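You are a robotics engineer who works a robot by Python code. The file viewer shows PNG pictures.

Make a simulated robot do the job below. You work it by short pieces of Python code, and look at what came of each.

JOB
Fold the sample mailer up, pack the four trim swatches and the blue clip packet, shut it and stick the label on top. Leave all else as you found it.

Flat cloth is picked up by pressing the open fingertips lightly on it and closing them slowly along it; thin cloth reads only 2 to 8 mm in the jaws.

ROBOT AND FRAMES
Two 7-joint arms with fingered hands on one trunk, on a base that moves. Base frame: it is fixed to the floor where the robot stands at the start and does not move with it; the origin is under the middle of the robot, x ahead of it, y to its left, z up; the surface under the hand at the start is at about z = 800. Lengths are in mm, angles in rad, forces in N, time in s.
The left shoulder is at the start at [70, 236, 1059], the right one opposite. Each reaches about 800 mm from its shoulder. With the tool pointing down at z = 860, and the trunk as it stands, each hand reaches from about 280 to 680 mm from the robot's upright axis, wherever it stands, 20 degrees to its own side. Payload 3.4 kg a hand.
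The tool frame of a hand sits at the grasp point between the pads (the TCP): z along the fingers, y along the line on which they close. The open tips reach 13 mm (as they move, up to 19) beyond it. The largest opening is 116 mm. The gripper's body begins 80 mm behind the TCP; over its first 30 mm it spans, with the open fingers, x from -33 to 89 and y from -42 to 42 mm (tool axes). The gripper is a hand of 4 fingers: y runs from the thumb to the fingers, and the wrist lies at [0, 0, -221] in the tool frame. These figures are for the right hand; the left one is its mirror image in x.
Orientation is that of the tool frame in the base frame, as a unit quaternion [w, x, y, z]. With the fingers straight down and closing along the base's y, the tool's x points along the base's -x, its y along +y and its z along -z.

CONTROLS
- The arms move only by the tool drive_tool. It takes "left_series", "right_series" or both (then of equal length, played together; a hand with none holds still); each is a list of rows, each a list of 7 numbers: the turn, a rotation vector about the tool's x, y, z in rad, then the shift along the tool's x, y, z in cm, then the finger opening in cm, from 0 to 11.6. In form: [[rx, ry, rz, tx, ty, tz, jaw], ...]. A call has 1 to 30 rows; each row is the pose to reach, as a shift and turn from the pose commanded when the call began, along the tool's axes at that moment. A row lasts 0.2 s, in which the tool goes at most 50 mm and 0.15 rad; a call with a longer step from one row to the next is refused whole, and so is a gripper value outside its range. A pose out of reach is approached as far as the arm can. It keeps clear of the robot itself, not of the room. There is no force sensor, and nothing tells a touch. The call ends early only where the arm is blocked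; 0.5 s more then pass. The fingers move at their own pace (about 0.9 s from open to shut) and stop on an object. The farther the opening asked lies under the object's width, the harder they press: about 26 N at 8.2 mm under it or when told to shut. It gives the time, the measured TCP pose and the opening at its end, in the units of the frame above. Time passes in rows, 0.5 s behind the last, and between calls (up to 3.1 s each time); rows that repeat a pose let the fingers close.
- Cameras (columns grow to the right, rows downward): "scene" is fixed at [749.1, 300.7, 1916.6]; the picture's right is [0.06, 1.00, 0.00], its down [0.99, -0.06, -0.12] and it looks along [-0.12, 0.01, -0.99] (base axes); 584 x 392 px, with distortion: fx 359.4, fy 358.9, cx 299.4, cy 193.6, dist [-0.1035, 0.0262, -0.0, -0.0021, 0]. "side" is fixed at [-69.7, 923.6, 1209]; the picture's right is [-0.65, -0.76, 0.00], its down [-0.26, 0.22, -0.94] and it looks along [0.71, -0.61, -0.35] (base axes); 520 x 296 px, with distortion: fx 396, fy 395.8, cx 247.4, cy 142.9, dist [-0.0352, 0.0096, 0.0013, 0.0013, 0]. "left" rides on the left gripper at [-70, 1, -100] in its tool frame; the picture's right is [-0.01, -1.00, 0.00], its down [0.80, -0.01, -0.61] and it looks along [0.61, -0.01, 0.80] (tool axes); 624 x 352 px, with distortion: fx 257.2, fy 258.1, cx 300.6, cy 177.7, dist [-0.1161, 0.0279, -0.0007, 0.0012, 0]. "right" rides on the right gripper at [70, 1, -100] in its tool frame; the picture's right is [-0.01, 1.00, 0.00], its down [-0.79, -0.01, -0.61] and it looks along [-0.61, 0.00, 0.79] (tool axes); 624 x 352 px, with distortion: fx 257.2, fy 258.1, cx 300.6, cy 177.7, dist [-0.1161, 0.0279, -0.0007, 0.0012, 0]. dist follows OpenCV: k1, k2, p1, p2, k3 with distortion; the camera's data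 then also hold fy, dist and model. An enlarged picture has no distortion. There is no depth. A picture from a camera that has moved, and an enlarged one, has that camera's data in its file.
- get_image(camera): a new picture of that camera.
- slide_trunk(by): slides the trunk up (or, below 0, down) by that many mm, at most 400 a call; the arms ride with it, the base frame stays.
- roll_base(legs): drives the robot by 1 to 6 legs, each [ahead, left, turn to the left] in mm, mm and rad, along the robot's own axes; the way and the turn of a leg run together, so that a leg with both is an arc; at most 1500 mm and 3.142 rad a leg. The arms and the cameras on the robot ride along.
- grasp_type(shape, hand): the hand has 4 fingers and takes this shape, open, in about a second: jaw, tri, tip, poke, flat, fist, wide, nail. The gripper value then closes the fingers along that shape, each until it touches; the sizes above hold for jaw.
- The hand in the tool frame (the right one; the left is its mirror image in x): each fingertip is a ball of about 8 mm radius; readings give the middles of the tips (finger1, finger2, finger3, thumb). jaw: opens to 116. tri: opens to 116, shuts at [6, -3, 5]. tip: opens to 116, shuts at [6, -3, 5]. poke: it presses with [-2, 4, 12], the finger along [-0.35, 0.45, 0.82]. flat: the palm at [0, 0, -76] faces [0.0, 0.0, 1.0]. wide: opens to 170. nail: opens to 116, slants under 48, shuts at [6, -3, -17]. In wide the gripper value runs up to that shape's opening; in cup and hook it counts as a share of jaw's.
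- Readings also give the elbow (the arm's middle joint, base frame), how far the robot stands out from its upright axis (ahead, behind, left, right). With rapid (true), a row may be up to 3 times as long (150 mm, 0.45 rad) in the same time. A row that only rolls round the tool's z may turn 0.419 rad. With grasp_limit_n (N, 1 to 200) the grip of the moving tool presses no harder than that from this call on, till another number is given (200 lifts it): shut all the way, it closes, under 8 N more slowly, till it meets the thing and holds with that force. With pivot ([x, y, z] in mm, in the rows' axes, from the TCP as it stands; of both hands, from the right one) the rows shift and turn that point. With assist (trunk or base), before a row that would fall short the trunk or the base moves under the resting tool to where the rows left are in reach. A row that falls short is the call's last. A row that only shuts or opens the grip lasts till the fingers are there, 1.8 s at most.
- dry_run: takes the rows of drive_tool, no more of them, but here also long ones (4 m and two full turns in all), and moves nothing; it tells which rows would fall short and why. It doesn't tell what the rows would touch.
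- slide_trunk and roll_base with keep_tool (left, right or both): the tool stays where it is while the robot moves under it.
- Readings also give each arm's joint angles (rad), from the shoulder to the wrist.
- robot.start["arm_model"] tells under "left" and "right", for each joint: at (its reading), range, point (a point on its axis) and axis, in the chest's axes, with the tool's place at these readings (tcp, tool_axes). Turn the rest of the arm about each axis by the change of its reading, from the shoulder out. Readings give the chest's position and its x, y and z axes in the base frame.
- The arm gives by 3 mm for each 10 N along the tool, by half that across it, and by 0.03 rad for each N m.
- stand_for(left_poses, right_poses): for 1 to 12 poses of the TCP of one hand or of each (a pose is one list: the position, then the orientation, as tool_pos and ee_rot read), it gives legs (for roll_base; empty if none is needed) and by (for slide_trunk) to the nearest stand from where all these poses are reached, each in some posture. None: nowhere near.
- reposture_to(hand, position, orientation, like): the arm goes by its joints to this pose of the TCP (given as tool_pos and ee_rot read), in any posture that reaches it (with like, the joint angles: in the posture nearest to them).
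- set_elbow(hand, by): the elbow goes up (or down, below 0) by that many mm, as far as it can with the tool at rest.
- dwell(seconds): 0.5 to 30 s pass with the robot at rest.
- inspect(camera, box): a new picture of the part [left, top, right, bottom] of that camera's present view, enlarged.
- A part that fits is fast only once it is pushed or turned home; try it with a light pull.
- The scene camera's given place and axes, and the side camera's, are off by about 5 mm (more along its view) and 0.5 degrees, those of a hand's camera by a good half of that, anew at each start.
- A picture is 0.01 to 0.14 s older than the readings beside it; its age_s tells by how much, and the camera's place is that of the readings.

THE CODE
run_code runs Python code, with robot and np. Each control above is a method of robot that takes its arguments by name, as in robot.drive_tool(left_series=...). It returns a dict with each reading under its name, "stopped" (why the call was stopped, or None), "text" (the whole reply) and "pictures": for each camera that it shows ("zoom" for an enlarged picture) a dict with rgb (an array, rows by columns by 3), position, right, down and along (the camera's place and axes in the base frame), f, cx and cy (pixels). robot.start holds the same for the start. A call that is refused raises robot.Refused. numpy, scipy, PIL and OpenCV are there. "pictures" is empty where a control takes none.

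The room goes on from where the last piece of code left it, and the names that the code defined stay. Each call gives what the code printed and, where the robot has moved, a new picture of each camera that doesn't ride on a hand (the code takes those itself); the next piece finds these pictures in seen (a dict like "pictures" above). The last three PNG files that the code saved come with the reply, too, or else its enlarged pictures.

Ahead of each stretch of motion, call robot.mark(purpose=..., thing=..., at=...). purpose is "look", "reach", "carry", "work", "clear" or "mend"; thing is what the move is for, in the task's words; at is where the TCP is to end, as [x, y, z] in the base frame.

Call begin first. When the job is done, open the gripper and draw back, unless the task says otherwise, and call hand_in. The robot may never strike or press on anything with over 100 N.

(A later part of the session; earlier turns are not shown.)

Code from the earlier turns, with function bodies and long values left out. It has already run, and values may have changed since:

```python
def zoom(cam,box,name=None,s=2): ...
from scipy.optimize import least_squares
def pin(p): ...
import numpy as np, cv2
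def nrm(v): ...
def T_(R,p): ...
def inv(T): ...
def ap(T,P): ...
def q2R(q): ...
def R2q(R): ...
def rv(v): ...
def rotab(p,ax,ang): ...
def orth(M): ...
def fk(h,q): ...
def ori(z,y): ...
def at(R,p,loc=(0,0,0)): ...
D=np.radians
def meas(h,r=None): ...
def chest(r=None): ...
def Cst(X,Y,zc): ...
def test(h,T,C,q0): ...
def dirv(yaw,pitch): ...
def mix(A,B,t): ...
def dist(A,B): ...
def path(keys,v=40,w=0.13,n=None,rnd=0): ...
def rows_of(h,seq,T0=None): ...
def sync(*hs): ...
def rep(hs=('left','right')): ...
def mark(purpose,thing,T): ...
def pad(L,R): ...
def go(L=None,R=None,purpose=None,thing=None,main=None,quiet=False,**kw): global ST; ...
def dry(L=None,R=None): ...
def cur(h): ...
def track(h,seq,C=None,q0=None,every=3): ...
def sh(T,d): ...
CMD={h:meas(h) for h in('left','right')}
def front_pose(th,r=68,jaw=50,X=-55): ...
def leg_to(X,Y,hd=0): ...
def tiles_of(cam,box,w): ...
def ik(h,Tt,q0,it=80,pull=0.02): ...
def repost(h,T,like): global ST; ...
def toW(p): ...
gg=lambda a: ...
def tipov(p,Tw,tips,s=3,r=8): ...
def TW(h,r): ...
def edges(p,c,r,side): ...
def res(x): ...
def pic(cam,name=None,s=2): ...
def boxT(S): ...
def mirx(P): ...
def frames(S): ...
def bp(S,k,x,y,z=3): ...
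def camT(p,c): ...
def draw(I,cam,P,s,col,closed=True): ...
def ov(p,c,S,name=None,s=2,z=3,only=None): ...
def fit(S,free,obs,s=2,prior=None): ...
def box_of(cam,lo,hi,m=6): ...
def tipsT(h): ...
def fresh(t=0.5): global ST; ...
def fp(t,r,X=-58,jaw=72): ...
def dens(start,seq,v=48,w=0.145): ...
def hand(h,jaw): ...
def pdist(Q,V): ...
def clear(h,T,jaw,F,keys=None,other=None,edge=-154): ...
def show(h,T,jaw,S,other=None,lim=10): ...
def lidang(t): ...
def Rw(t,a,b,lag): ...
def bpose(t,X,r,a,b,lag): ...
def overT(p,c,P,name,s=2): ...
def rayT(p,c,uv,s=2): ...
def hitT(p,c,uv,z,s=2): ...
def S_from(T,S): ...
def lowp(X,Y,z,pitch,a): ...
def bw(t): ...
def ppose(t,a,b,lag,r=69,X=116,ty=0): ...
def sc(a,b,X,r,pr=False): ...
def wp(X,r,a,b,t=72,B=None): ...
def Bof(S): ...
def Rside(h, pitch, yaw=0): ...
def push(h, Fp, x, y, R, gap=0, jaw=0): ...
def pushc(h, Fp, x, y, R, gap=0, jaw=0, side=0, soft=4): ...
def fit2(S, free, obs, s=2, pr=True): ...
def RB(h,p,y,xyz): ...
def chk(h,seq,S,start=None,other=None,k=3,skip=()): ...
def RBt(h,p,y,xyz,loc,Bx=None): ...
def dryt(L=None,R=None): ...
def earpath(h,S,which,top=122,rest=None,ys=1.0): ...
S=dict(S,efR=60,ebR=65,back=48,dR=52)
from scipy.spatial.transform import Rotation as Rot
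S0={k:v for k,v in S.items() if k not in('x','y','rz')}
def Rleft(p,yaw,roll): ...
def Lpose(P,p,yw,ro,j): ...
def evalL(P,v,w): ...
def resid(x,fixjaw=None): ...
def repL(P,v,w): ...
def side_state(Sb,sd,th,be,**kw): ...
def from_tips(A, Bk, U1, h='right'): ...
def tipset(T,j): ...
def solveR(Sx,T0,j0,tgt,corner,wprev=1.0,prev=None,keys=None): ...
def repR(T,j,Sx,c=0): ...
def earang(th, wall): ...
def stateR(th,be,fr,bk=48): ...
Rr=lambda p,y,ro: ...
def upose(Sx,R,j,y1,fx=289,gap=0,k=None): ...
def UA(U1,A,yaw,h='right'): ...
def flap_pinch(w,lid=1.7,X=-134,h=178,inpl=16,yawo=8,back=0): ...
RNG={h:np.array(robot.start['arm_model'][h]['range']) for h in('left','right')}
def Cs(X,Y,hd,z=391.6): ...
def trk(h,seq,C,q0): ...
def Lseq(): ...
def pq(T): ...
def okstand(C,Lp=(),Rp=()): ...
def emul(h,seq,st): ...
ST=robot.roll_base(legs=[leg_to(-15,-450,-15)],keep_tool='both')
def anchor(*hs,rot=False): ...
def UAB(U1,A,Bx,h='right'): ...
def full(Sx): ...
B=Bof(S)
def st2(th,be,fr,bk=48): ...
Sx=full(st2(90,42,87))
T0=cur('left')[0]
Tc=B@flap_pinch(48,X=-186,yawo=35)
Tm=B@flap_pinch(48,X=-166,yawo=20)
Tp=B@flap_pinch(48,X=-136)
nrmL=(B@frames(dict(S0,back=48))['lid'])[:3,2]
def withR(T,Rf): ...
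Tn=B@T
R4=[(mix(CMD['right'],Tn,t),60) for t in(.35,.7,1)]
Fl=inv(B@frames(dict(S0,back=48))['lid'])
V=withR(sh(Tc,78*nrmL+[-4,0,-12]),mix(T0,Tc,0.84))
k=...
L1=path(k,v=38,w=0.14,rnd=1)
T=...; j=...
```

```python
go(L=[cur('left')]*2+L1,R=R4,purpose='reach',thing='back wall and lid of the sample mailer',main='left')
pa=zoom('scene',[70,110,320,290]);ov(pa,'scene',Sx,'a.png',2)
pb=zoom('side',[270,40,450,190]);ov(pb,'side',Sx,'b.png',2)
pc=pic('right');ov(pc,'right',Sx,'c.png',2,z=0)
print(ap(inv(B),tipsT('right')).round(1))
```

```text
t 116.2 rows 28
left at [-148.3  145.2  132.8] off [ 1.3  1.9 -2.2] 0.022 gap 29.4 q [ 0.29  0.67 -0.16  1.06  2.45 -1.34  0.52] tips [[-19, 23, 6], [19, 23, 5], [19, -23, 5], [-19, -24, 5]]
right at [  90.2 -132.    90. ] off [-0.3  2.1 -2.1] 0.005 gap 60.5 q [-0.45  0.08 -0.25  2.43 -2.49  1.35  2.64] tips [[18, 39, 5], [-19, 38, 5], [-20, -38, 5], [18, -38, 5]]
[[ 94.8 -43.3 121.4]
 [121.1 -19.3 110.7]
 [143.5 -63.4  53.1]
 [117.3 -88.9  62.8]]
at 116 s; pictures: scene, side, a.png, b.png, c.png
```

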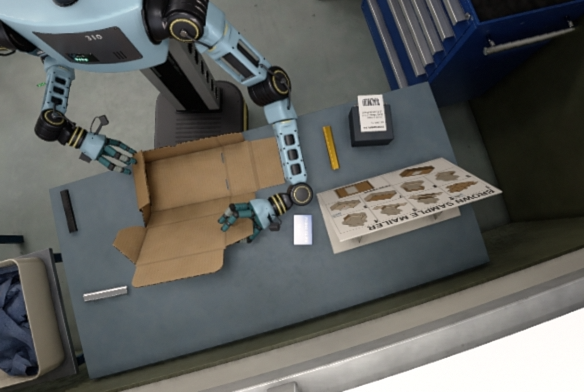

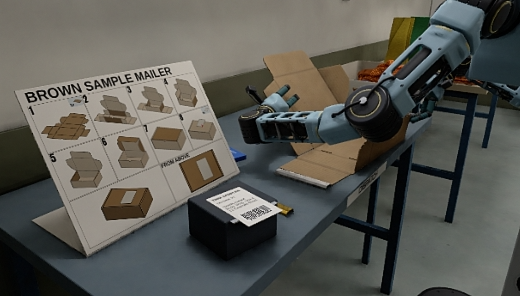

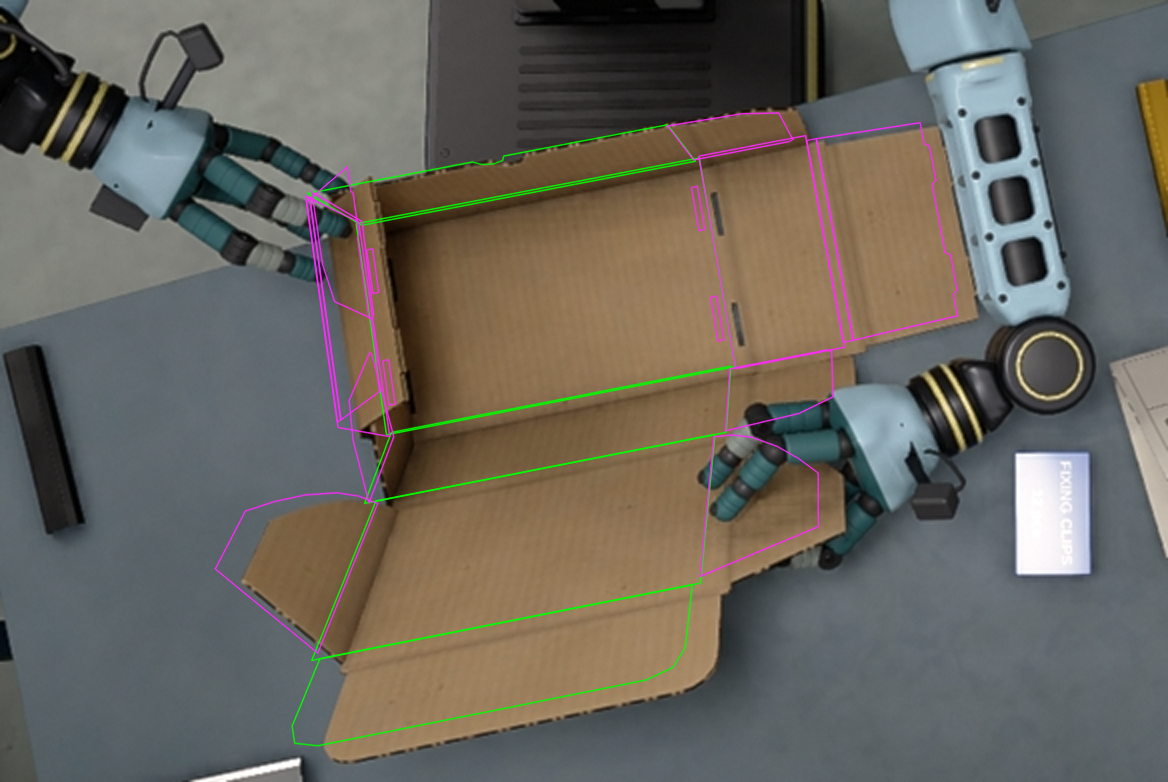

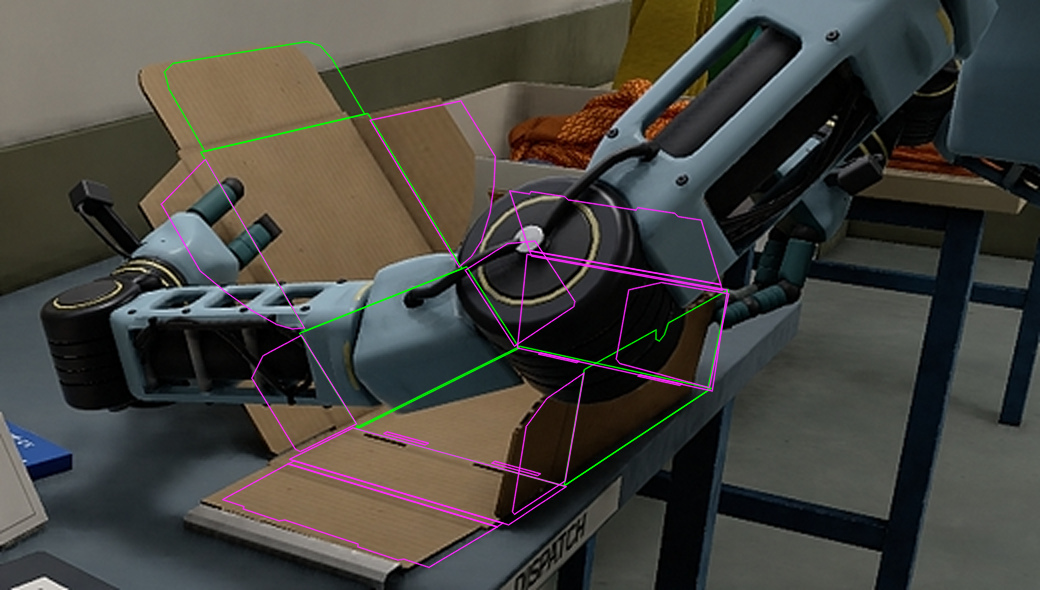

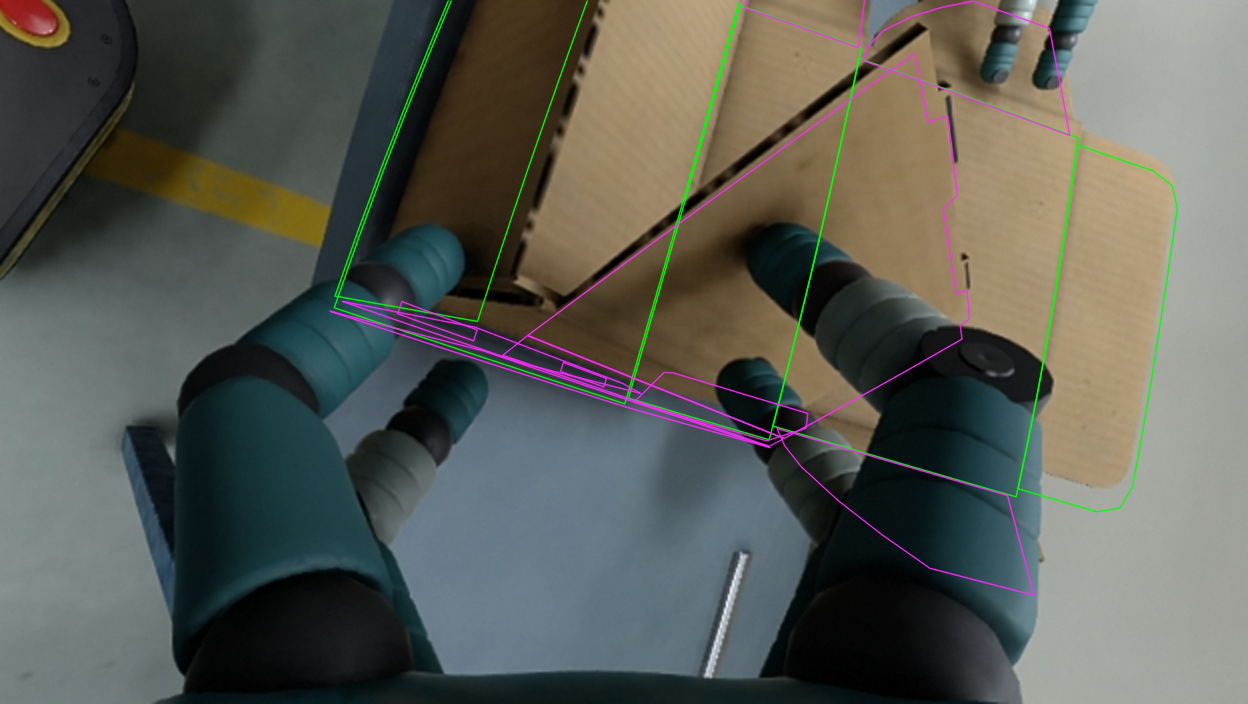

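```python
obs=[(pa,'scene','base',-124.2,-60,3,(713,193)),(pa,'scene','base',-124.2,-26,3,(721,235)),(pa,'scene','base',-124.2,26,3,(734,303)),(pa,'scene','base',-124.2,60,3,(741,345)),
(pa,'scene','base',128,81.5,3,(413,436)),(pa,'scene','dL',-193.5,291,3,(845,533)),(pa,'scene','dR',193.5,291,3,(243,582)),(pa,'scene','dR',193.5,234,3,(271,520)),(pa,'scene','iR',301.5,-76,0,(373,180)),(pa,'scene','iR',301.5,76,0,(408,400)),
(pa,'scene','efL',-204.5,-147,3,(795,111)),(pb,'side','dL',-193.5,291,3,(139,205)),(pb,'side','efL',-204.5,-147,3,(511,430)),
(pc,'right','iR',301.5,-76,0,(925,32)),(pc,'right','oR',214,-83,0,(541,303)),(pc,'right','front',128,-165,0,(513,278))]
Sy=fit2(dict(Sx,sR=35,iR=0,front=86),['x','y','rz','front','back','oR','sR'],obs)
ov(pa,'scene',Sy,'a.png',2);ov(pc,'right',Sy,'c.png',2,z=0)
pd=pic('left');ov(pd,'left',Sy,'b.png',2)
B=Bof(Sy);print(ap(inv(B),tipsT('right')).round(1));print(ap(inv(frames(Sy)['lid']),tipsT('left')).round(1))
show('left',meas('left'),30,Sy,lim=12)
```

```text
{'x': -39.5, 'y': -55.4, 'rz': -4.4, 'front': 83.6, 'back': 48.0, 'oR': 90.3, 'sR': 44.4} err [0.5 0.5 1.  0.7 5.1 0.8 0.6 1.5 2.6 1.1 1.6 0.9 0.8 3.1 0.6 1.9]
[[108.1 -53.1 121.4]
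 [134.6 -29.4 110.7]
 [156.5 -73.8  53.1]
 [130.1 -99.   62.8]]
[[-126.5  271.2  -19. ]
 [-116.6  234.4  -18.1]
 [-111.   237.4   27.3]
 [-121.4  273.9   27. ]]
at 116 s; pictures: a.png, c.png, b.png
```

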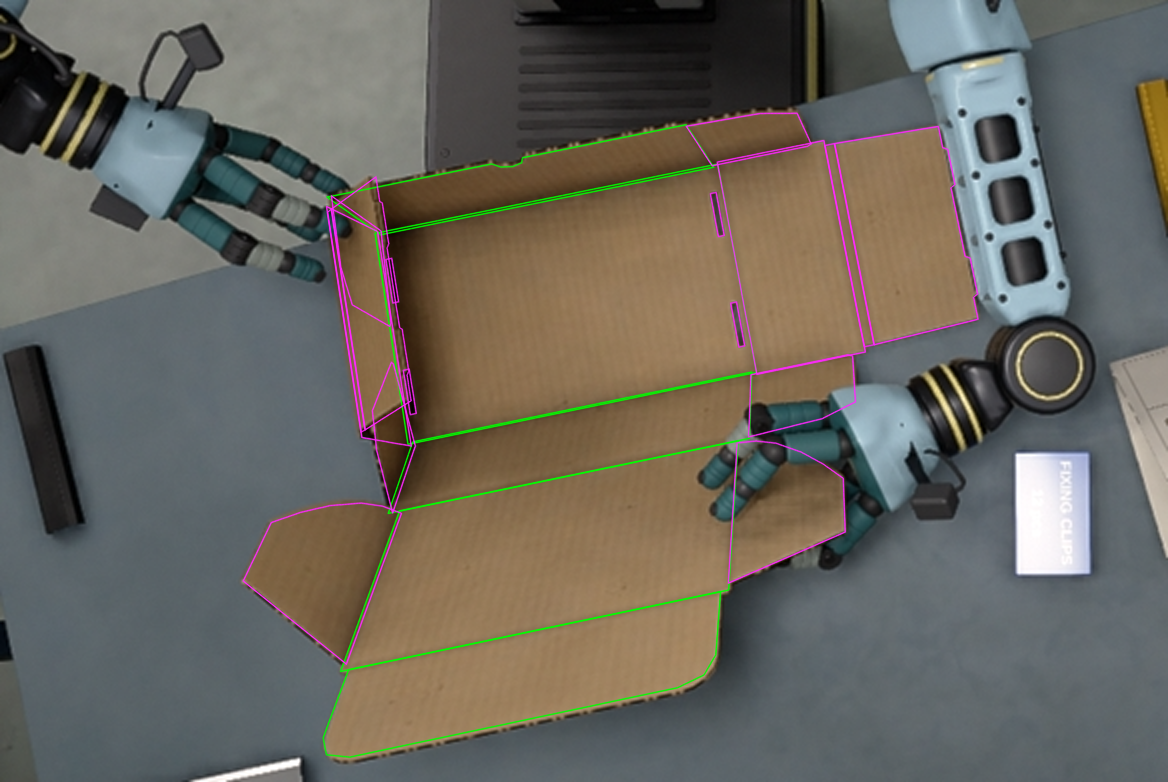

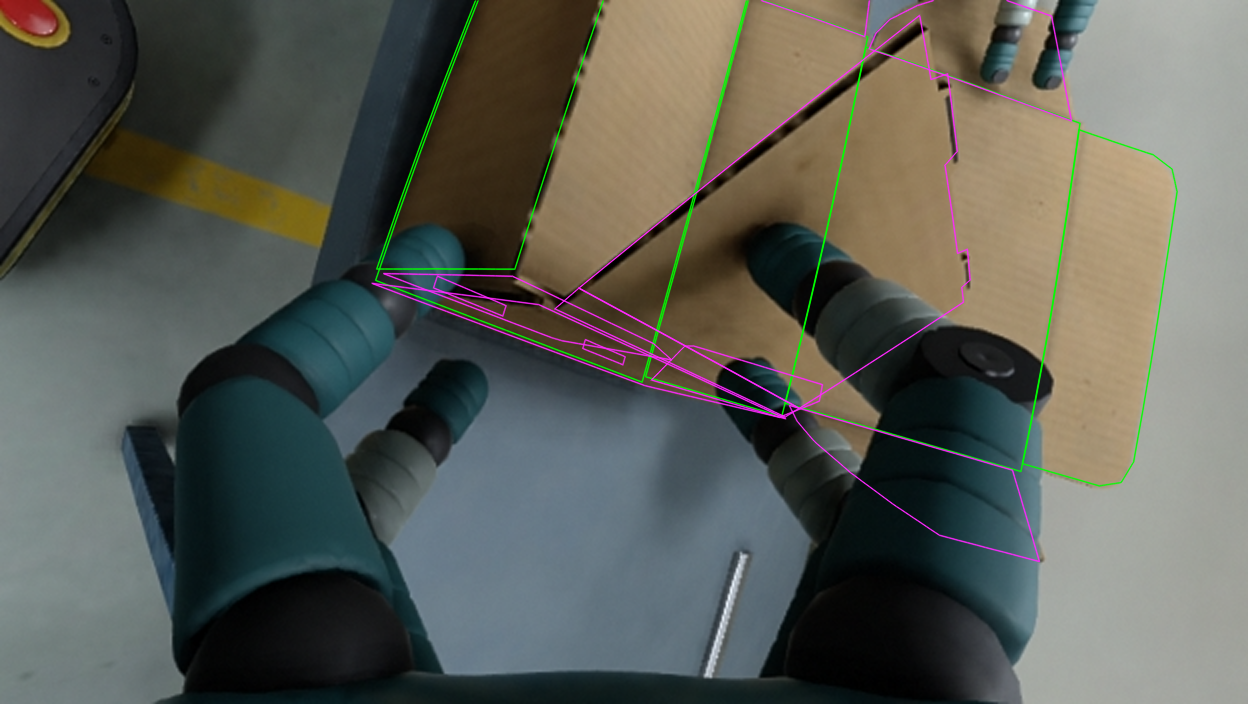

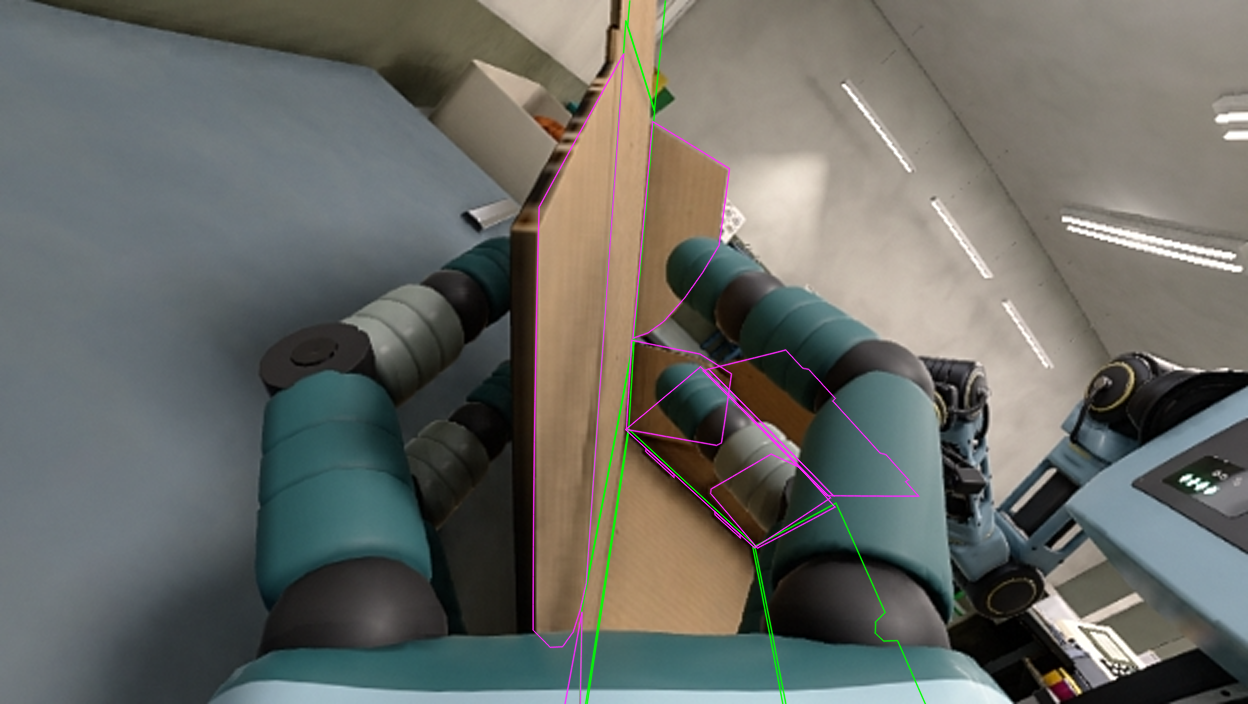

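```python
S.update({k:Sy[k] for k in('x','y','rz')});B=Bof(S)
pz=zoom('side',[262,150,352,200],'a.png',2)
nrmL=(B@frames(dict(S0,back=48))['lid'])[:3,2]
Lp=sh(CMD['left'],-2.5*nrmL+B[:3,:3]@[-4,0,0])
go(L=[(mix(CMD['left'],Lp,.6),12),(Lp,0),(Lp,0)],purpose='reach',thing='back wall and lid of the sample mailer',grasp_limit_n=12)
def about(T,p,ax,deg):
    R=Rot.from_rotvec(np.array(ax,float)*D(deg)).as_matrix();return T_(R,np.array(p)-R@np.array(p))@T
def Lraise(w,over=0,down=0,w0=48,L0=None):
    T=about(Lp if L0 is None else L0,ap(B,[0,81.5,3]),B[:3,0],w-w0);T=about(T,ap(T,[0,0,5]),B[:3,0],over);return sh(T,[0,0,-down])
L2=path([(Lp,0),(Lraise(58,2,0.5),0),(Lraise(69,4,1),0),(Lraise(80,6,1.5),0)],v=12,w=0.08)
T,j=UAB((101,-49,125),(118,-92,64),144);repR(T,j,st2(90,47,88))
R5=path([cur('right'),(B@T,60)],n=len(L2))
print(len(L2),dryt(L=L2,R=R5))
pd=pic('left');ov(pd,'left',Sy,'b.png',2)
```

```text
t 117.4 rows 3
left at [-152.9  149.4  130.1] off [ 0.5  3.9 -3.3] 0.022 gap 0.0 q [ 0.3   0.67 -0.17  1.03  2.44 -1.36  0.51] tips [[-19, 9, 5], [19, 9, 5], [19, -9, 5], [-19, -8, 6]]
right at [  90.1 -132.1   90. ] off [-0.4  2.  -2.1] 0.005 gap 59.9 q [-0.45  0.08 -0.25  2.43 -2.49  1.35  2.64] tips [[18, 37, 5], [-19, 38, 5], [-20, -38, 5], [18, -38, 5]]
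c0 TCP [126. -60.  92.] jaw 61 pitch 32 yaw 35 tips [[101, -49, 125], [127, -23, 114], [118, -92, 64], [144, -66, 53]] {'front': (-1, 'c-0'), 'efR': (3, 'c-0'), 'oR': (3, 'b-0'), 'iR': (0, 'c+0')}
9 every row is in reach
at 117 s; pictures: scene, side, a.png, b.png
```

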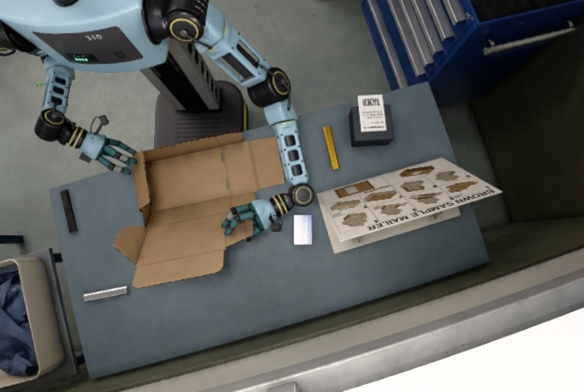

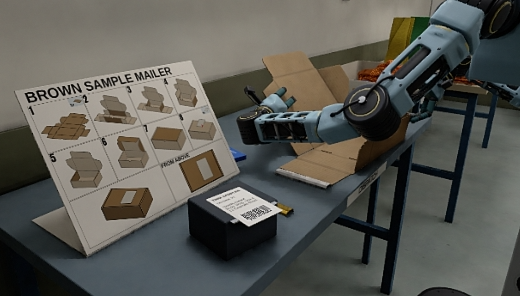

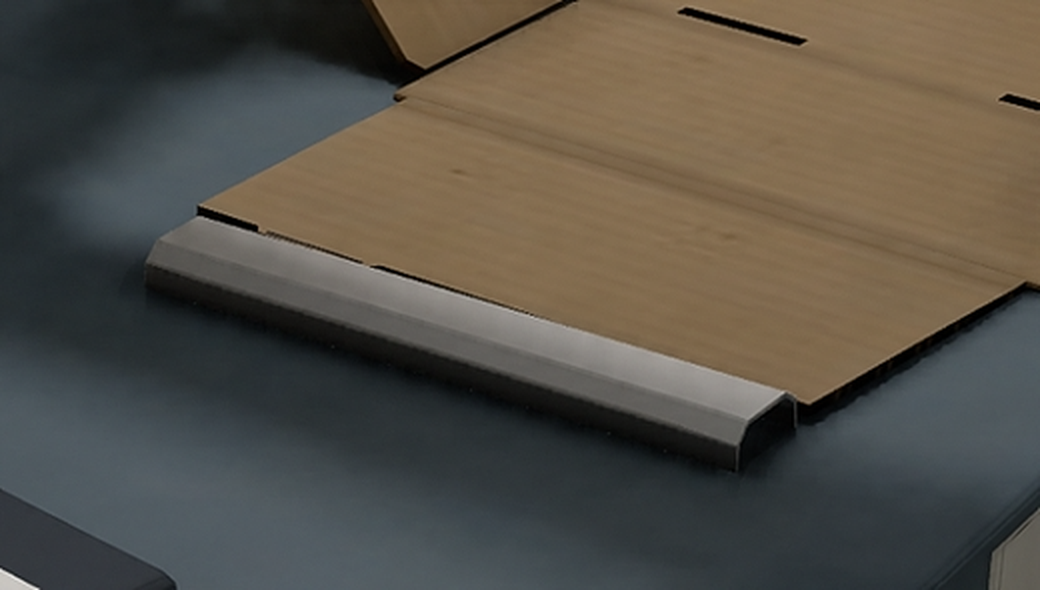

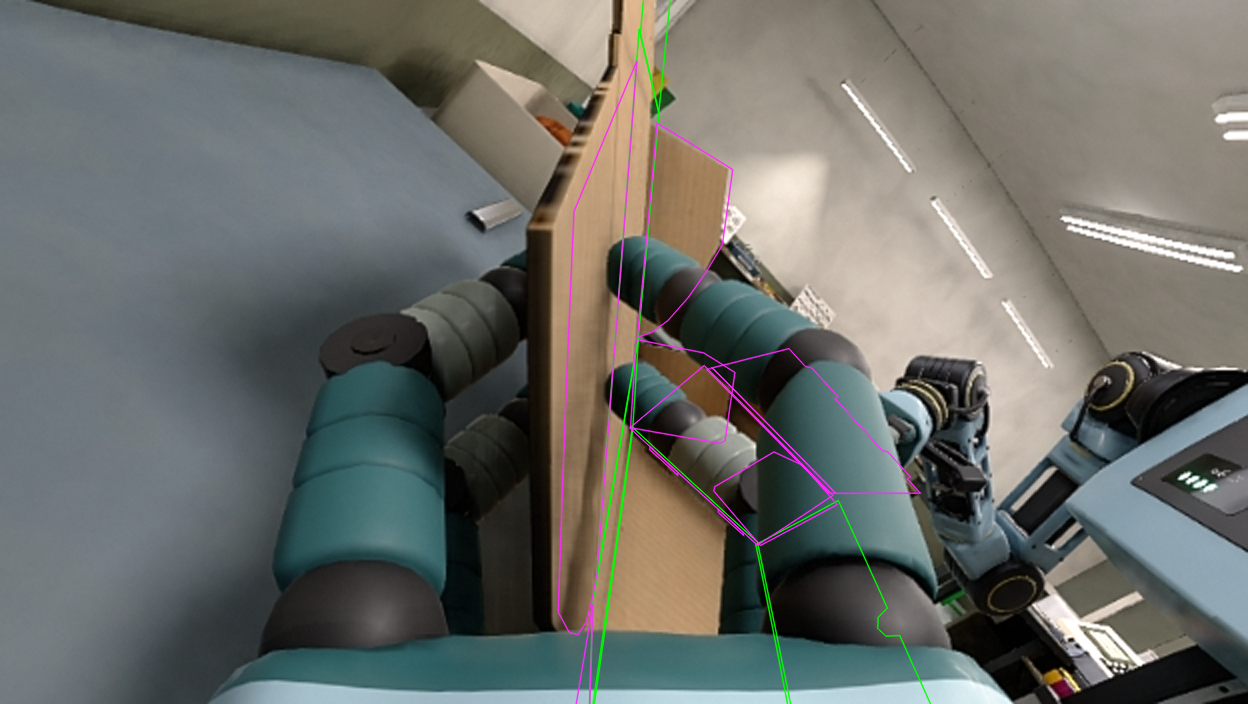

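```python
anchor('left','right',rot=True)
Lp=CMD['left'].copy();print(Lp[:3,3].round(1),CMD['right'][:3,3].round(1))
L2=path([(Lp,0),(Lraise(58,2,0.5),0),(Lraise(69,4,1),0),(Lraise(80,6,1.5),0)],v=12,w=0.08)
R5=path([cur('right'),(B@T,60)],n=len(L2))
go(L=L2,R=R5,purpose='work',thing='back wall and lid of the sample mailer',main='left')
Sx=full(st2(90,47,88,80))
pa=zoom('scene',[90,110,290,260]);ov(pa,'scene',Sx,'a.png',2)
pd=pic('left');ov(pd,'left',Sx,'b.png',2)
pc=pic('right');ov(pc,'right',Sx,'c.png',2,z=0)
print(ap(inv(B),tipsT('right')).round(1))
```

```text
left anchored by [ 0.9  2.2 -2.9]
right anchored by [-1.3 -1.2 -0.5]
[-152.4  147.7  130.5] [  89.2 -135.3   91.6]
t 119.9 rows 9
left at [-159.5   62.4  169.1] off [-0.5 -1.1  0. ] 0.005 gap 0.0 q [-0.    0.61  0.1   1.37  2.47 -1.47 -0.04] tips [[-19, 8, 4], [19, 7, 4], [19, -7, 4], [-19, -6, 4]]
right at [  82.9 -124.7   91.2] off [ 1.4  0.3 -0.6] 0.005 gap 60.2 q [-0.46  0.06 -0.23  2.38 -2.4   1.27  2.57] tips [[19, 39, 5], [-19, 38, 5], [-20, -38, 5], [18, -38, 5]]
[[101.7 -48.3 125. ]
 [128.4 -23.6 113.4]
 [145.8 -65.5  52.5]
 [120.2 -91.2  63.1]]
at 120 s; pictures: scene, side, a.png, b.png, c.png
```

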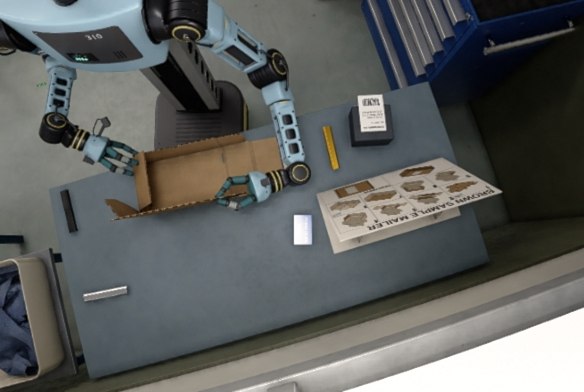

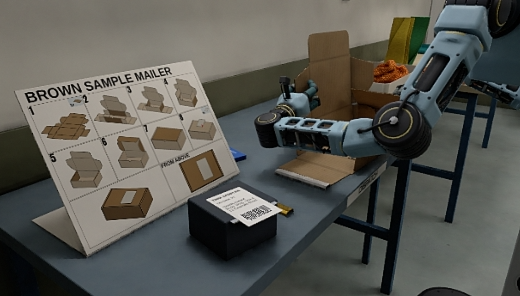

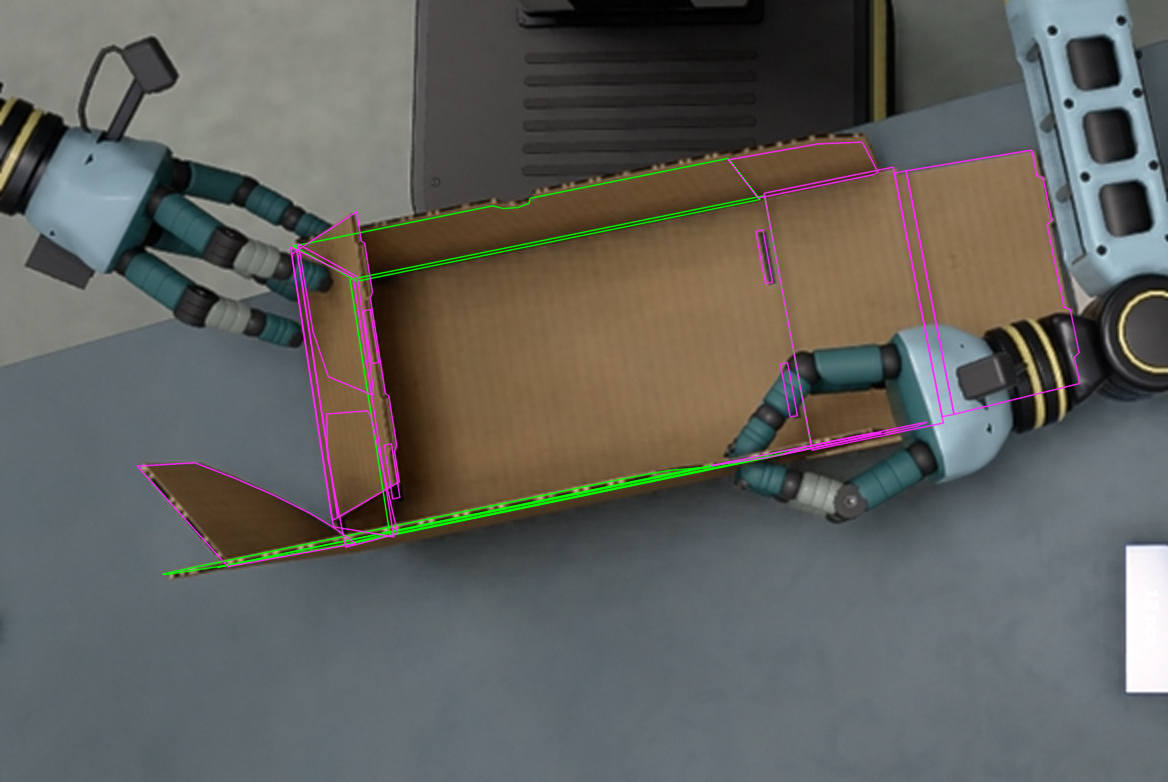

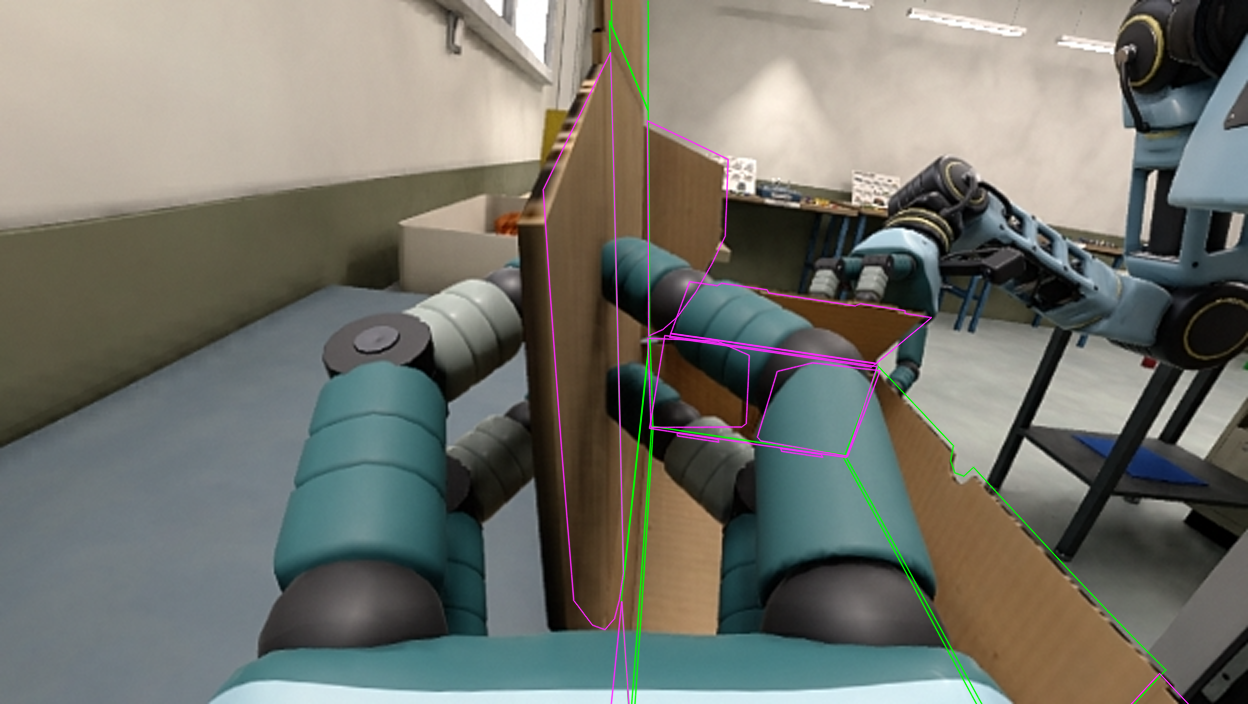

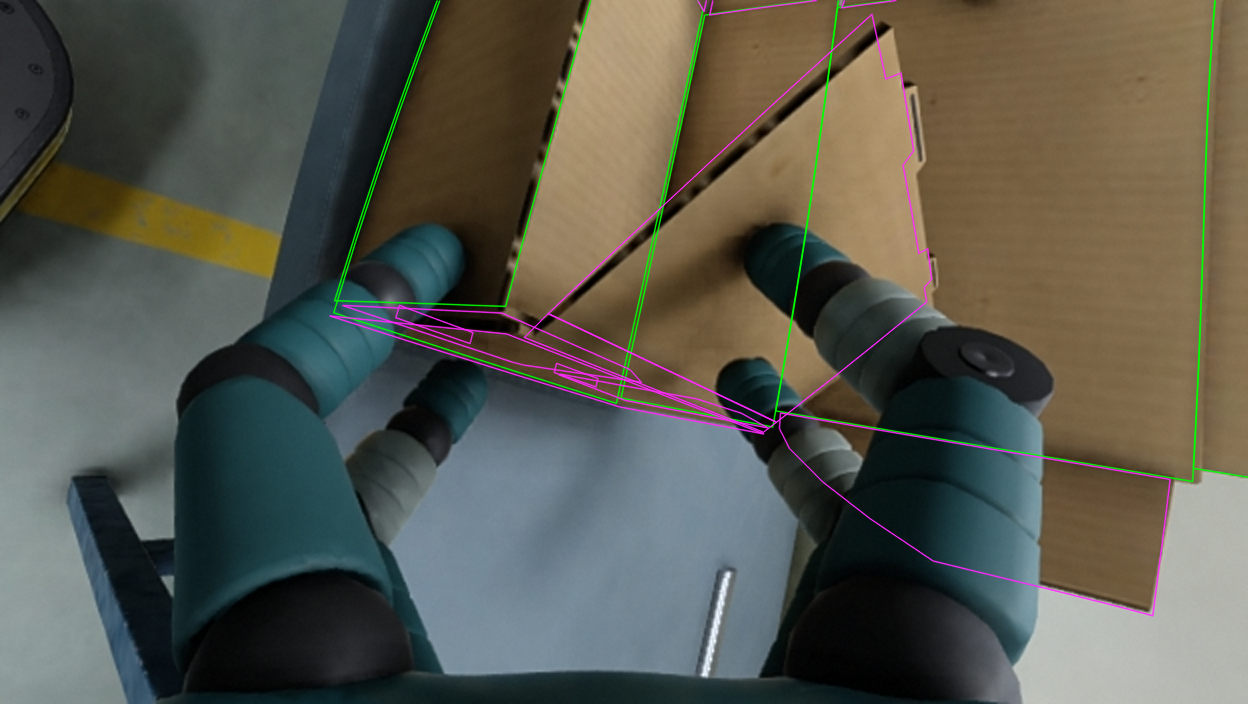

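```python
S['x']-=1;B=Bof(S)
def corner(yaw,elev,zA,j=60,AY=-91.5,Bx=142.5,tilt=0):
    # lower tips cup the front right corner; the closing line rises by elev toward the inside
    x=np.array([-np.sin(D(yaw))*np.cos(D(tilt)),-np.cos(D(yaw))*np.cos(D(tilt)),np.sin(D(tilt))])
    hy=np.array([-np.cos(D(yaw)),np.sin(D(yaw)),0]);up=np.cross(hy,x);up=up*np.sign(up[2]);y=np.cos(D(elev))*hy+np.sin(D(elev))*up
    R=np.c_[x,y,np.cross(x,y)];A=np.array([Bx+38*x[0],AY,zA])
    return at(R,A,[19,-j/2-8,5]),j
def betaof(T,j,rad=6.5):
    tp=tipset(T,j)[:2]
    for be in np.arange(20,190,0.5):
        u=ap(inv(frames(st2(90,be,90,90))['iR']),tp);ok=(u[:,0]<303)&(u[:,0]>215)
        if ok.any() and u[ok,2].max()<=-rad: return be,u.round(0).tolist()
RD=[]
for yaw,el,zA,ti in((42,49,63,13),(41,43,60,8),(40,38,55,4),(39,33,52,0)):
    T,j=corner(yaw,el,zA,tilt=ti);be=betaof(T,j);print(be,end=' ');repR(T,j,st2(90,be[0],90,90));RD.append((B@T,j))
R6=path([cur('right')]+RD,v=6,w=0.05)
L3=path([cur('left'),(Lraise(84,7,1.8),0),(Lraise(90,8,2),0)],n=len(R6)-1)
print(len(R6),dryt(L=L3,R=R6))
```

```text
(np.float64(59.0), [[268.0, -49.0, -7.0], [242.0, -21.0, -12.0]]) c0 TCP [119. -58.  90.] jaw 60 pitch 40 yaw 31 tips [[89, -49, 119], [114, -21, 110], [118, -92, 63], [142, -64, 54]] {'front': (0, 'c-0'), 'efR': (4, 'c-0'), 'oR': (2, 'b-0'), 'iR': (-1, 'c+0')}
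(np.float64(70.0), [[271.0, -50.0, -7.0], [246.0, -21.0, -10.0]]) c0 TCP [114. -58.  87.] jaw 60 pitch 46 yaw 33 tips [[81, -50, 111], [105, -21, 106], [118, -92, 60], [142, -63, 55]] {'front': (0, 'c-0'), 'efR': (4, 'c-0'), 'oR': (2, 'b-0'), 'iR': (-1, 'c+0')}
(np.float64(80.5), [[273.0, -51.0, -7.0], [249.0, -21.0, -8.0]]) c0 TCP [111. -58.  81.] jaw 60 pitch 52 yaw 35 tips [[74, -51, 102], [99, -21, 99], [118, -92, 55], [142, -62, 52]] {'front': (0, 'c-0'), 'efR': (4, 'c-0'), 'oR': (2, 'b-0'), 'iR': (-1, 'c+0')}
(np.float64(89.0), [[277.0, -51.0, -7.0], [253.0, -22.0, -7.0]]) c0 TCP [108. -58.  77.] jaw 60 pitch 57 yaw 39 tips [[69, -51, 93], [93, -22, 93], [119, -92, 52], [142, -62, 52]] {'front': (0, 'c-0'), 'efR': (4, 'c-0'), 'oR': (2, 'b-0'), 'iR': (-1, 'c+0')}
11 every row is in reach
at 120 s; pictures: scene, side
```

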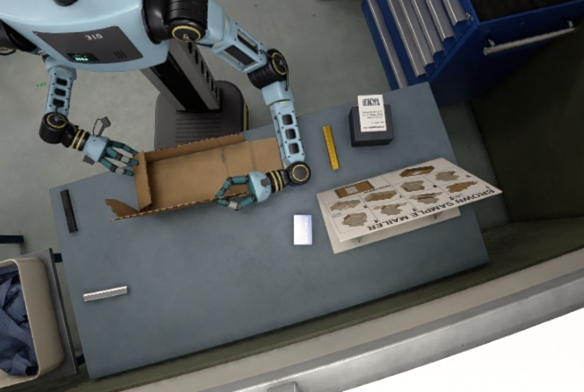

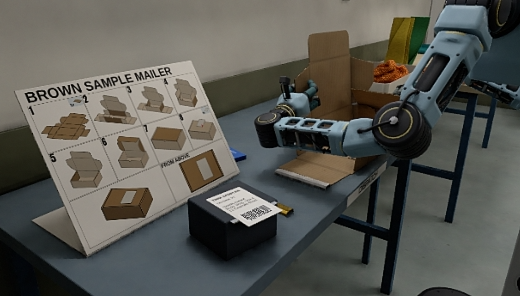

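```python
RE=[]
for yaw,el,zA,ti in((39,25,54,-2),(38,16,56,-3),(38,7,58,-3),(40,-2,60,-2),(44,-8,60,0),(50,-10,58,0),(58,-10,56,0),(66,-10,55,0)):
    T,j=corner(yaw,el,zA,tilt=ti);be=betaof(T,j);print(be,end=' ');repR(T,j,st2(90,be[0],90,90));RE.append((B@T,j))
allR=RD+RE
print(dryt(L=[(Lraise(90,8,2),0)],R=allR))
def std(Y,X=127.8,z=52,j=60,tilt=0,Bx=None): return (B if Bx is None else Bx)@at(Rside('right',90+tilt),[X,Y,z],[0,0,5])
print(dryt(L=[(Lraise(90,8,2),0)],R=allR[:8]+[(std(-30,112),60),(std(-30),10)]))
print(trk('right',[T for T,_ in dens(cur('right'),allR)],chest(),ST['right_joint angles'])[1])
```

```text
(np.float64(97.5), [[280.0, -49.0, -8.0], [256.0, -20.0, -7.0]]) c0 TCP [105. -57.  75.] jaw 60 pitch 65 yaw 43 tips [[64, -49, 86], [88, -20, 87], [119, -92, 54], [142, -62, 55]] {'front': (0, 'c-0'), 'efR': (4, 'c-0'), 'oR': (2, 'b-0'), 'iR': (-1, 'b+0')}
(np.float64(109.0), [[283.0, -47.0, -12.0], [261.0, -17.0, -7.0]]) c0 TCP [103. -56.  72.] jaw 60 pitch 74 yaw 48 tips [[61, -47, 77], [84, -17, 79], [119, -92, 56], [142, -62, 58]] {'front': (0, 'c-0'), 'efR': (4, 'c-0'), 'oR': (2, 'b-0'), 'iR': (-1, 'b+0')}
(np.float64(120.5), [[286.0, -45.0, -17.0], [265.0, -16.0, -7.0]]) c0 TCP [101. -54.  69.] jaw 60 pitch 82 yaw 61 tips [[59, -45, 67], [83, -16, 69], [119, -92, 58], [142, -62, 60]] {'front': (0, 'c-0'), 'efR': (4, 'c-0'), 'oR': (2, 'b-0'), 'iR': (-1, 'b+0')}
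(np.float64(132.5), [[287.0, -43.0, -22.0], [268.0, -14.0, -7.0]]) c0 TCP [101. -53.  64.] jaw 60 pitch 87 yaw 175 tips [[60, -43, 57], [84, -14, 59], [118, -92, 60], [142, -62, 61]] {'front': (0, 'c-0'), 'efR': (4, 'c-0'), 'oR': (2, 'b-0'), 'sR': (4, 'b-2'), 'iR': (-1, 'b+0')}
(np.float64(143.5), [[286.0, -39.0, -28.0], [270.0, -12.0, -7.0]]) c0 TCP [102. -51.  60.] jaw 60 pitch 82 yaw -136 tips [[62, -39, 49], [88, -12, 49], [116, -92, 60], [142, -64, 60]] {'front': (0, 'c-0'), 'efR': (5, 'c-2'), 'oR': (2, 'b-0'), 'sR': (3, 'b-2'), 'iR': (-1, 'b+0')}
(np.float64(152.5), [[283.0, -34.0, -32.0], [270.0, -10.0, -7.0]]) c0 TCP [103. -50.  56.] jaw 60 pitch 80 yaw -130 tips [[65, -34, 45], [94, -10, 45], [113, -92, 58], [142, -67, 58]] {'front': (0, 'c-0'), 'efR': (6, 'b-0'), 'oR': (2, 'b-0'), 'sR': (2, 'b-3'), 'iR': (-1, 'b+0')}
(np.float64(163.0), [[277.0, -28.0, -38.0], [267.0, -8.0, -7.0]]) c0 TCP [106. -49.  54.] jaw 60 pitch 80 yaw -122 tips [[71, -28, 43], [103, -8, 43], [110, -92, 56], [142, -71, 56]] {'front': (0, 'c-0'), 'efR': (6, 'b-0'), 'oR': (2, 'b-0'), 'sR': (2, 'b-3'), 'iR': (-1, 'b+0')}
(np.float64(175.0), [[268.0, -23.0, -41.0], [265.0, -8.0, -7.0]]) c0 TCP [110. -49.  53.] jaw 60 pitch 80 yaw -114 tips [[77, -23, 42], [112, -8, 42], [108, -92, 55], [142, -76, 55]] {'front': (0, 'c-0'), 'efR': (5, 'b-3'), 'oR': (1, 'b-3'), 'sR': (1, 'b-3'), 'iR': (-1, 'b+0')}
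right hand would fall short: row 7, 8, 9, 10, 11, 12 (row 7: joint 5, 6, 7 at its end (1 is at the shoulder); short by 3.0 mm and 0.087 rad; another posture of the arm reaches the last pose; with assist the robot looks for a place from which the rows are in reach)
right hand would fall short: row 7, 8, 9 (row 7: joint 5, 6, 7 at its end (1 is at the shoulder); short by 3.0 mm and 0.087 rad; another posture of the arm reaches the last pose; with assist the robot looks for a place from which the rows are in reach)
err 96.7 margin 0.00(j7) dq 0.18 dist 272-427 q [ 0.32 -0.09 -0.56  1.62 -2.86  2.01  3.  ]
at 120 s; pictures: scene, side
```

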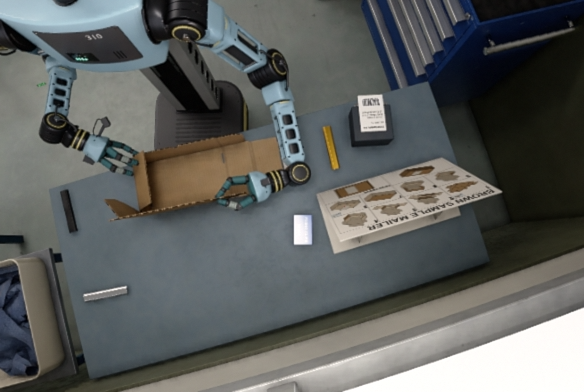

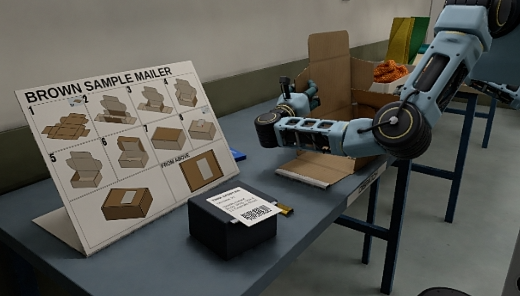

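```python
o=fk('right',np.array(ST['right_joint angles']));print(type(o),[np.shape(a) for a in o]);print(np.round(o[1],0))
print(RNG['right'].round(2).tolist())
def swiv(h,q,C):
    T,P=fk(h,q)[:2];P=ap(C,np.array(P));s,e,w=P[1],P[3],P[5];ax=nrm(w-s);dn=nrm(np.array([0,0,-1.])-ax*(-ax[2]));out=np.cross(ax,-dn)*(1 if h=='right' else -1)
    v=e-s;return np.degrees(np.arctan2(v@out,v@dn)),e
def ik_sw(h,T,C,psi,q0):
    Tt=inv(C)@T
    def r(q):
        Tq=fk(h,q)[0];return np.r_[(Tq[:3,3]-Tt[:3,3])/100,Rot.from_matrix(Tq[:3,:3]@Tt[:3,:3].T).as_rotvec(),D(swiv(h,q,C)[0]-psi)]
    so=least_squares(r,q0,max_nfev=40);return so.x,so.cost
qR=np.array(ST['right_joint angles']);C0=chest();print(swiv('right',qR,C0))
def scan(h,poses,C,q0,psis):
    p0=swiv(h,q0,chest())[0];q=ik_sw(h,cur(h)[0],C,p0,q0)[0];base=[];Tp=cur(h)[0]
    for T in poses:
        for t in(.5,1): q=ik_sw(h,mix(Tp,T,t),C,p0,q)[0]
        base.append(q);Tp=T
    for i,(T,qb) in enumerate(zip(poses,base)):
        row={};
        for sg in(1,-1):
            q=qb
            for ps in sorted([p for p in psis if (p-p0)*sg>=0],key=lambda p:abs(p-p0)):
                q,c=ik_sw(h,T,C,ps,q);m=np.minimum(q-RNG[h][:,0],RNG[h][:,1]-q);row[ps]='%5.2f(%d)'%(m.min(),np.argmin(m)+1) if c<1e-4 else '   xx   '
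        print('%2d'%i,' '.join(row[p] for p in psis))
poses=[cur('right')[0],RD[1][0],RD[3][0],RE[1][0],RE[3][0],RE[4][0],std(-30,112),std(-30)]
psis=list(range(0,150,15));print('  ',' '.join('%8d'%p for p in psis))
for dz in(0,100):
    print('trunk',dz);scan('right',poses,sh(C0,[0,0,dz]),qR,psis)
```

```text
<class 'tuple'> [(4, 4), (7, 3), (7, 3)]
[[  68. -170.    0.]
 [  68. -237.   -0.]
 [  32. -243.  -74.]
 [ -27. -248. -258.]
 [  71. -225. -252.]
 [ 261. -183. -182.]
 [ 280. -141. -211.]]
[[-1.15, 2.97], [-0.4, 2.57], [-2.57, 2.57], [0.03, 2.51], [-2.86, 2.86], [-2.01, 2.01], [-3.0, 3.0]]
(np.float64(-3.3666670784575023), array([ 217.63970864, -538.67285524,  133.04560866]))
          0       15       30       45       60       75       90      105      120      135
trunk 0
 0  0.14(4)  0.14(4)  0.01(7) -0.21(7) -0.50(7) -0.89(7) -1.45(7) -2.04(7) -2.49(7) -2.80(7)
 1  0.15(4)  0.09(7) -0.10(7) -0.29(7) -0.49(7) -0.72(7) -1.00(7) -1.36(7) -1.82(7) -2.35(7)
 2 -0.02(5)  0.04(7) -0.16(7) -0.36(7) -0.55(7) -0.74(7) -0.95(7) -1.18(7) -1.47(7) -1.85(7)
 3 -0.22(5) -0.02(7) -0.23(7) -0.42(7) -0.58(7) -0.72(7) -0.84(7) -0.95(7) -1.05(7) -1.15(7)
 4 -0.33(5) -0.16(6) -0.29(7) -0.46(7) -0.60(7) -0.69(7) -0.75(7) -0.78(7) -0.77(7) -0.72(7)
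 5 -0.32(5) -0.22(6) -0.34(7) -0.51(7) -0.62(7) -0.70(7) -0.74(7) -0.74(7) -0.71(7) -0.63(7)
 6 -0.28(5) -0.10(6) -0.02(6)  0.11(6)  0.20(7)  0.11(7)  0.05(7)  0.03(7)  0.04(7)  0.09(7)
 7 -0.28(5) -0.11(6) -0.02(6)  0.10(6)  0.22(7)  0.13(7)  0.07(7)  0.04(7)  0.05(7)  0.11(7)
trunk 100
 0  0.44(4)  0.44(4)  0.29(7)  0.05(7) -0.34(7) -1.04(7) -1.86(7) -2.36(7) -2.64(7) -2.85(7)
 1  0.26(5)  0.27(7)  0.06(7) -0.16(7) -0.42(7) -0.74(7) -1.13(7) -1.60(7) -2.07(7) -2.48(7)
 2 -0.01(5)  0.07(5) -0.08(7) -0.30(7) -0.52(7) -0.77(7) -1.03(7) -1.34(7) -1.69(7) -2.08(7)
 3 -0.23(5) -0.06(5) -0.17(7) -0.36(7) -0.53(7) -0.70(7) -0.86(7) -1.02(7) -1.19(7) -1.40(7)
 4 -0.32(5) -0.08(5) -0.22(7) -0.38(7) -0.52(7) -0.63(7) -0.71(7) -0.77(7) -0.80(7) -0.79(7)
 5 -0.31(5) -0.09(7) -0.26(7) -0.41(7) -0.53(7) -0.62(7) -0.68(7) -0.71(7) -0.70(7) -0.65(7)
 6 -0.28(5) -0.04(5)  0.18(5)  0.36(6)  0.28(7)  0.18(7)  0.09(7)  0.04(7)  0.02(7)  0.04(7)
 7 -0.28(5) -0.04(5)  0.18(5)  0.35(6)  0.30(7)  0.20(7)  0.11(7)  0.05(7)  0.03(7)  0.04(7)
at 120 s; pictures: none, as the robot has not moved
```

```python
def cornerA(yaw,elev,A,j=60,tilt=0):
    T,j=corner(yaw,elev,0,j,tilt=tilt);return at(T[:3,:3],A,[19,-j/2-8,5]),j
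RE=[]
for yaw,el,A in((33,26,(128,-93,57)),(25,21,(138.5,-91,62)),(15,18,(143,-77,62)),(6,14,(143,-62,61)),(0,9,(142.5,-52,59)),(0,2,(142.5,-50,57))):
    T,j=cornerA(yaw,el,A);be=betaof(T,j);print(be,end=' ');repR(T,j,st2(90,be[0],90,90));RE.append((B@T,j))
R7=path([RD[-1]]+RE,v=10,w=0.08,rnd=1);print(len(R6),len(R7))
print(dryt(L=L3,R=R6+R7))
print(dryt(L=[L3[-1]],R=RD+RE+[(std(-31,127.8,50,tilt=-3),10),(std(-31,127.8,40,tilt=0),10)]))
```

```text
(np.float64(93.0), [[274.0, -56.0, -8.0], [254.0, -24.0, -7.0]]) c0 TCP [112. -60.  78.] jaw 60 pitch 64 yaw 33 tips [[71, -56, 90], [91, -24, 90], [128, -93, 57], [149, -61, 57]] {'front': (2, 'c-0'), 'efR': (2, 'c-0'), 'oR': (1, 'c-0'), 'iR': (-1, 'b+0')}
(np.float64(95.0), [[271.0, -61.0, -8.0], [255.0, -27.0, -7.0]]) c0 TCP [116. -60.  80.] jaw 60 pitch 69 yaw 25 tips [[74, -61, 89], [90, -27, 89], [138, -91, 62], [155, -57, 62]] {'front': (5, 'c-0'), 'efR': (5, 'c-0'), 'oR': (1, 'c-0'), 'iR': (-1, 'b+0')}
(np.float64(99.5), [[271.0, -58.0, -8.0], [262.0, -22.0, -7.0]]) c0 TCP [115. -50.  78.] jaw 60 pitch 72 yaw 15 tips [[73, -58, 85], [83, -22, 85], [143, -77, 62], [153, -40, 62]] {'oR': (2, 'c-0'), 'iR': (-1, 'b+0')}
(np.float64(104.5), [[275.0, -54.0, -8.0], [271.0, -16.0, -7.0]]) c0 TCP [110. -39.  75.] jaw 60 pitch 76 yaw 6 tips [[70, -54, 79], [74, -16, 79], [143, -62, 61], [147, -24, 61]] {'oR': (2, 'c-0'), 'iR': (-1, 'b+0')}
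(np.float64(111.0), [[279.0, -52.0, -7.0], [279.0, -14.0, -7.0]]) c0 TCP [106. -33.  70.] jaw 60 pitch 81 yaw 0 tips [[67, -52, 71], [67, -14, 71], [142, -52, 59], [142, -14, 59]] {'efR': (6, 'c-0'), 'oR': (2, 'c-0'), 'iR': (-1, 'c+0')}
(np.float64(120.5), [[283.0, -50.0, -7.0], [283.0, -12.0, -7.0]]) c0 TCP [105. -31.  63.] jaw 60 pitch 88 yaw 0 tips [[67, -50, 60], [67, -12, 60], [142, -50, 57], [142, -12, 57]] {'efR': (6, 'c-0'), 'oR': (2, 'c-0'), 'iR': (-1, 'c+0')}
11 12
every row is in reach
every row is in reach
at 120 s; pictures: scene, side
```

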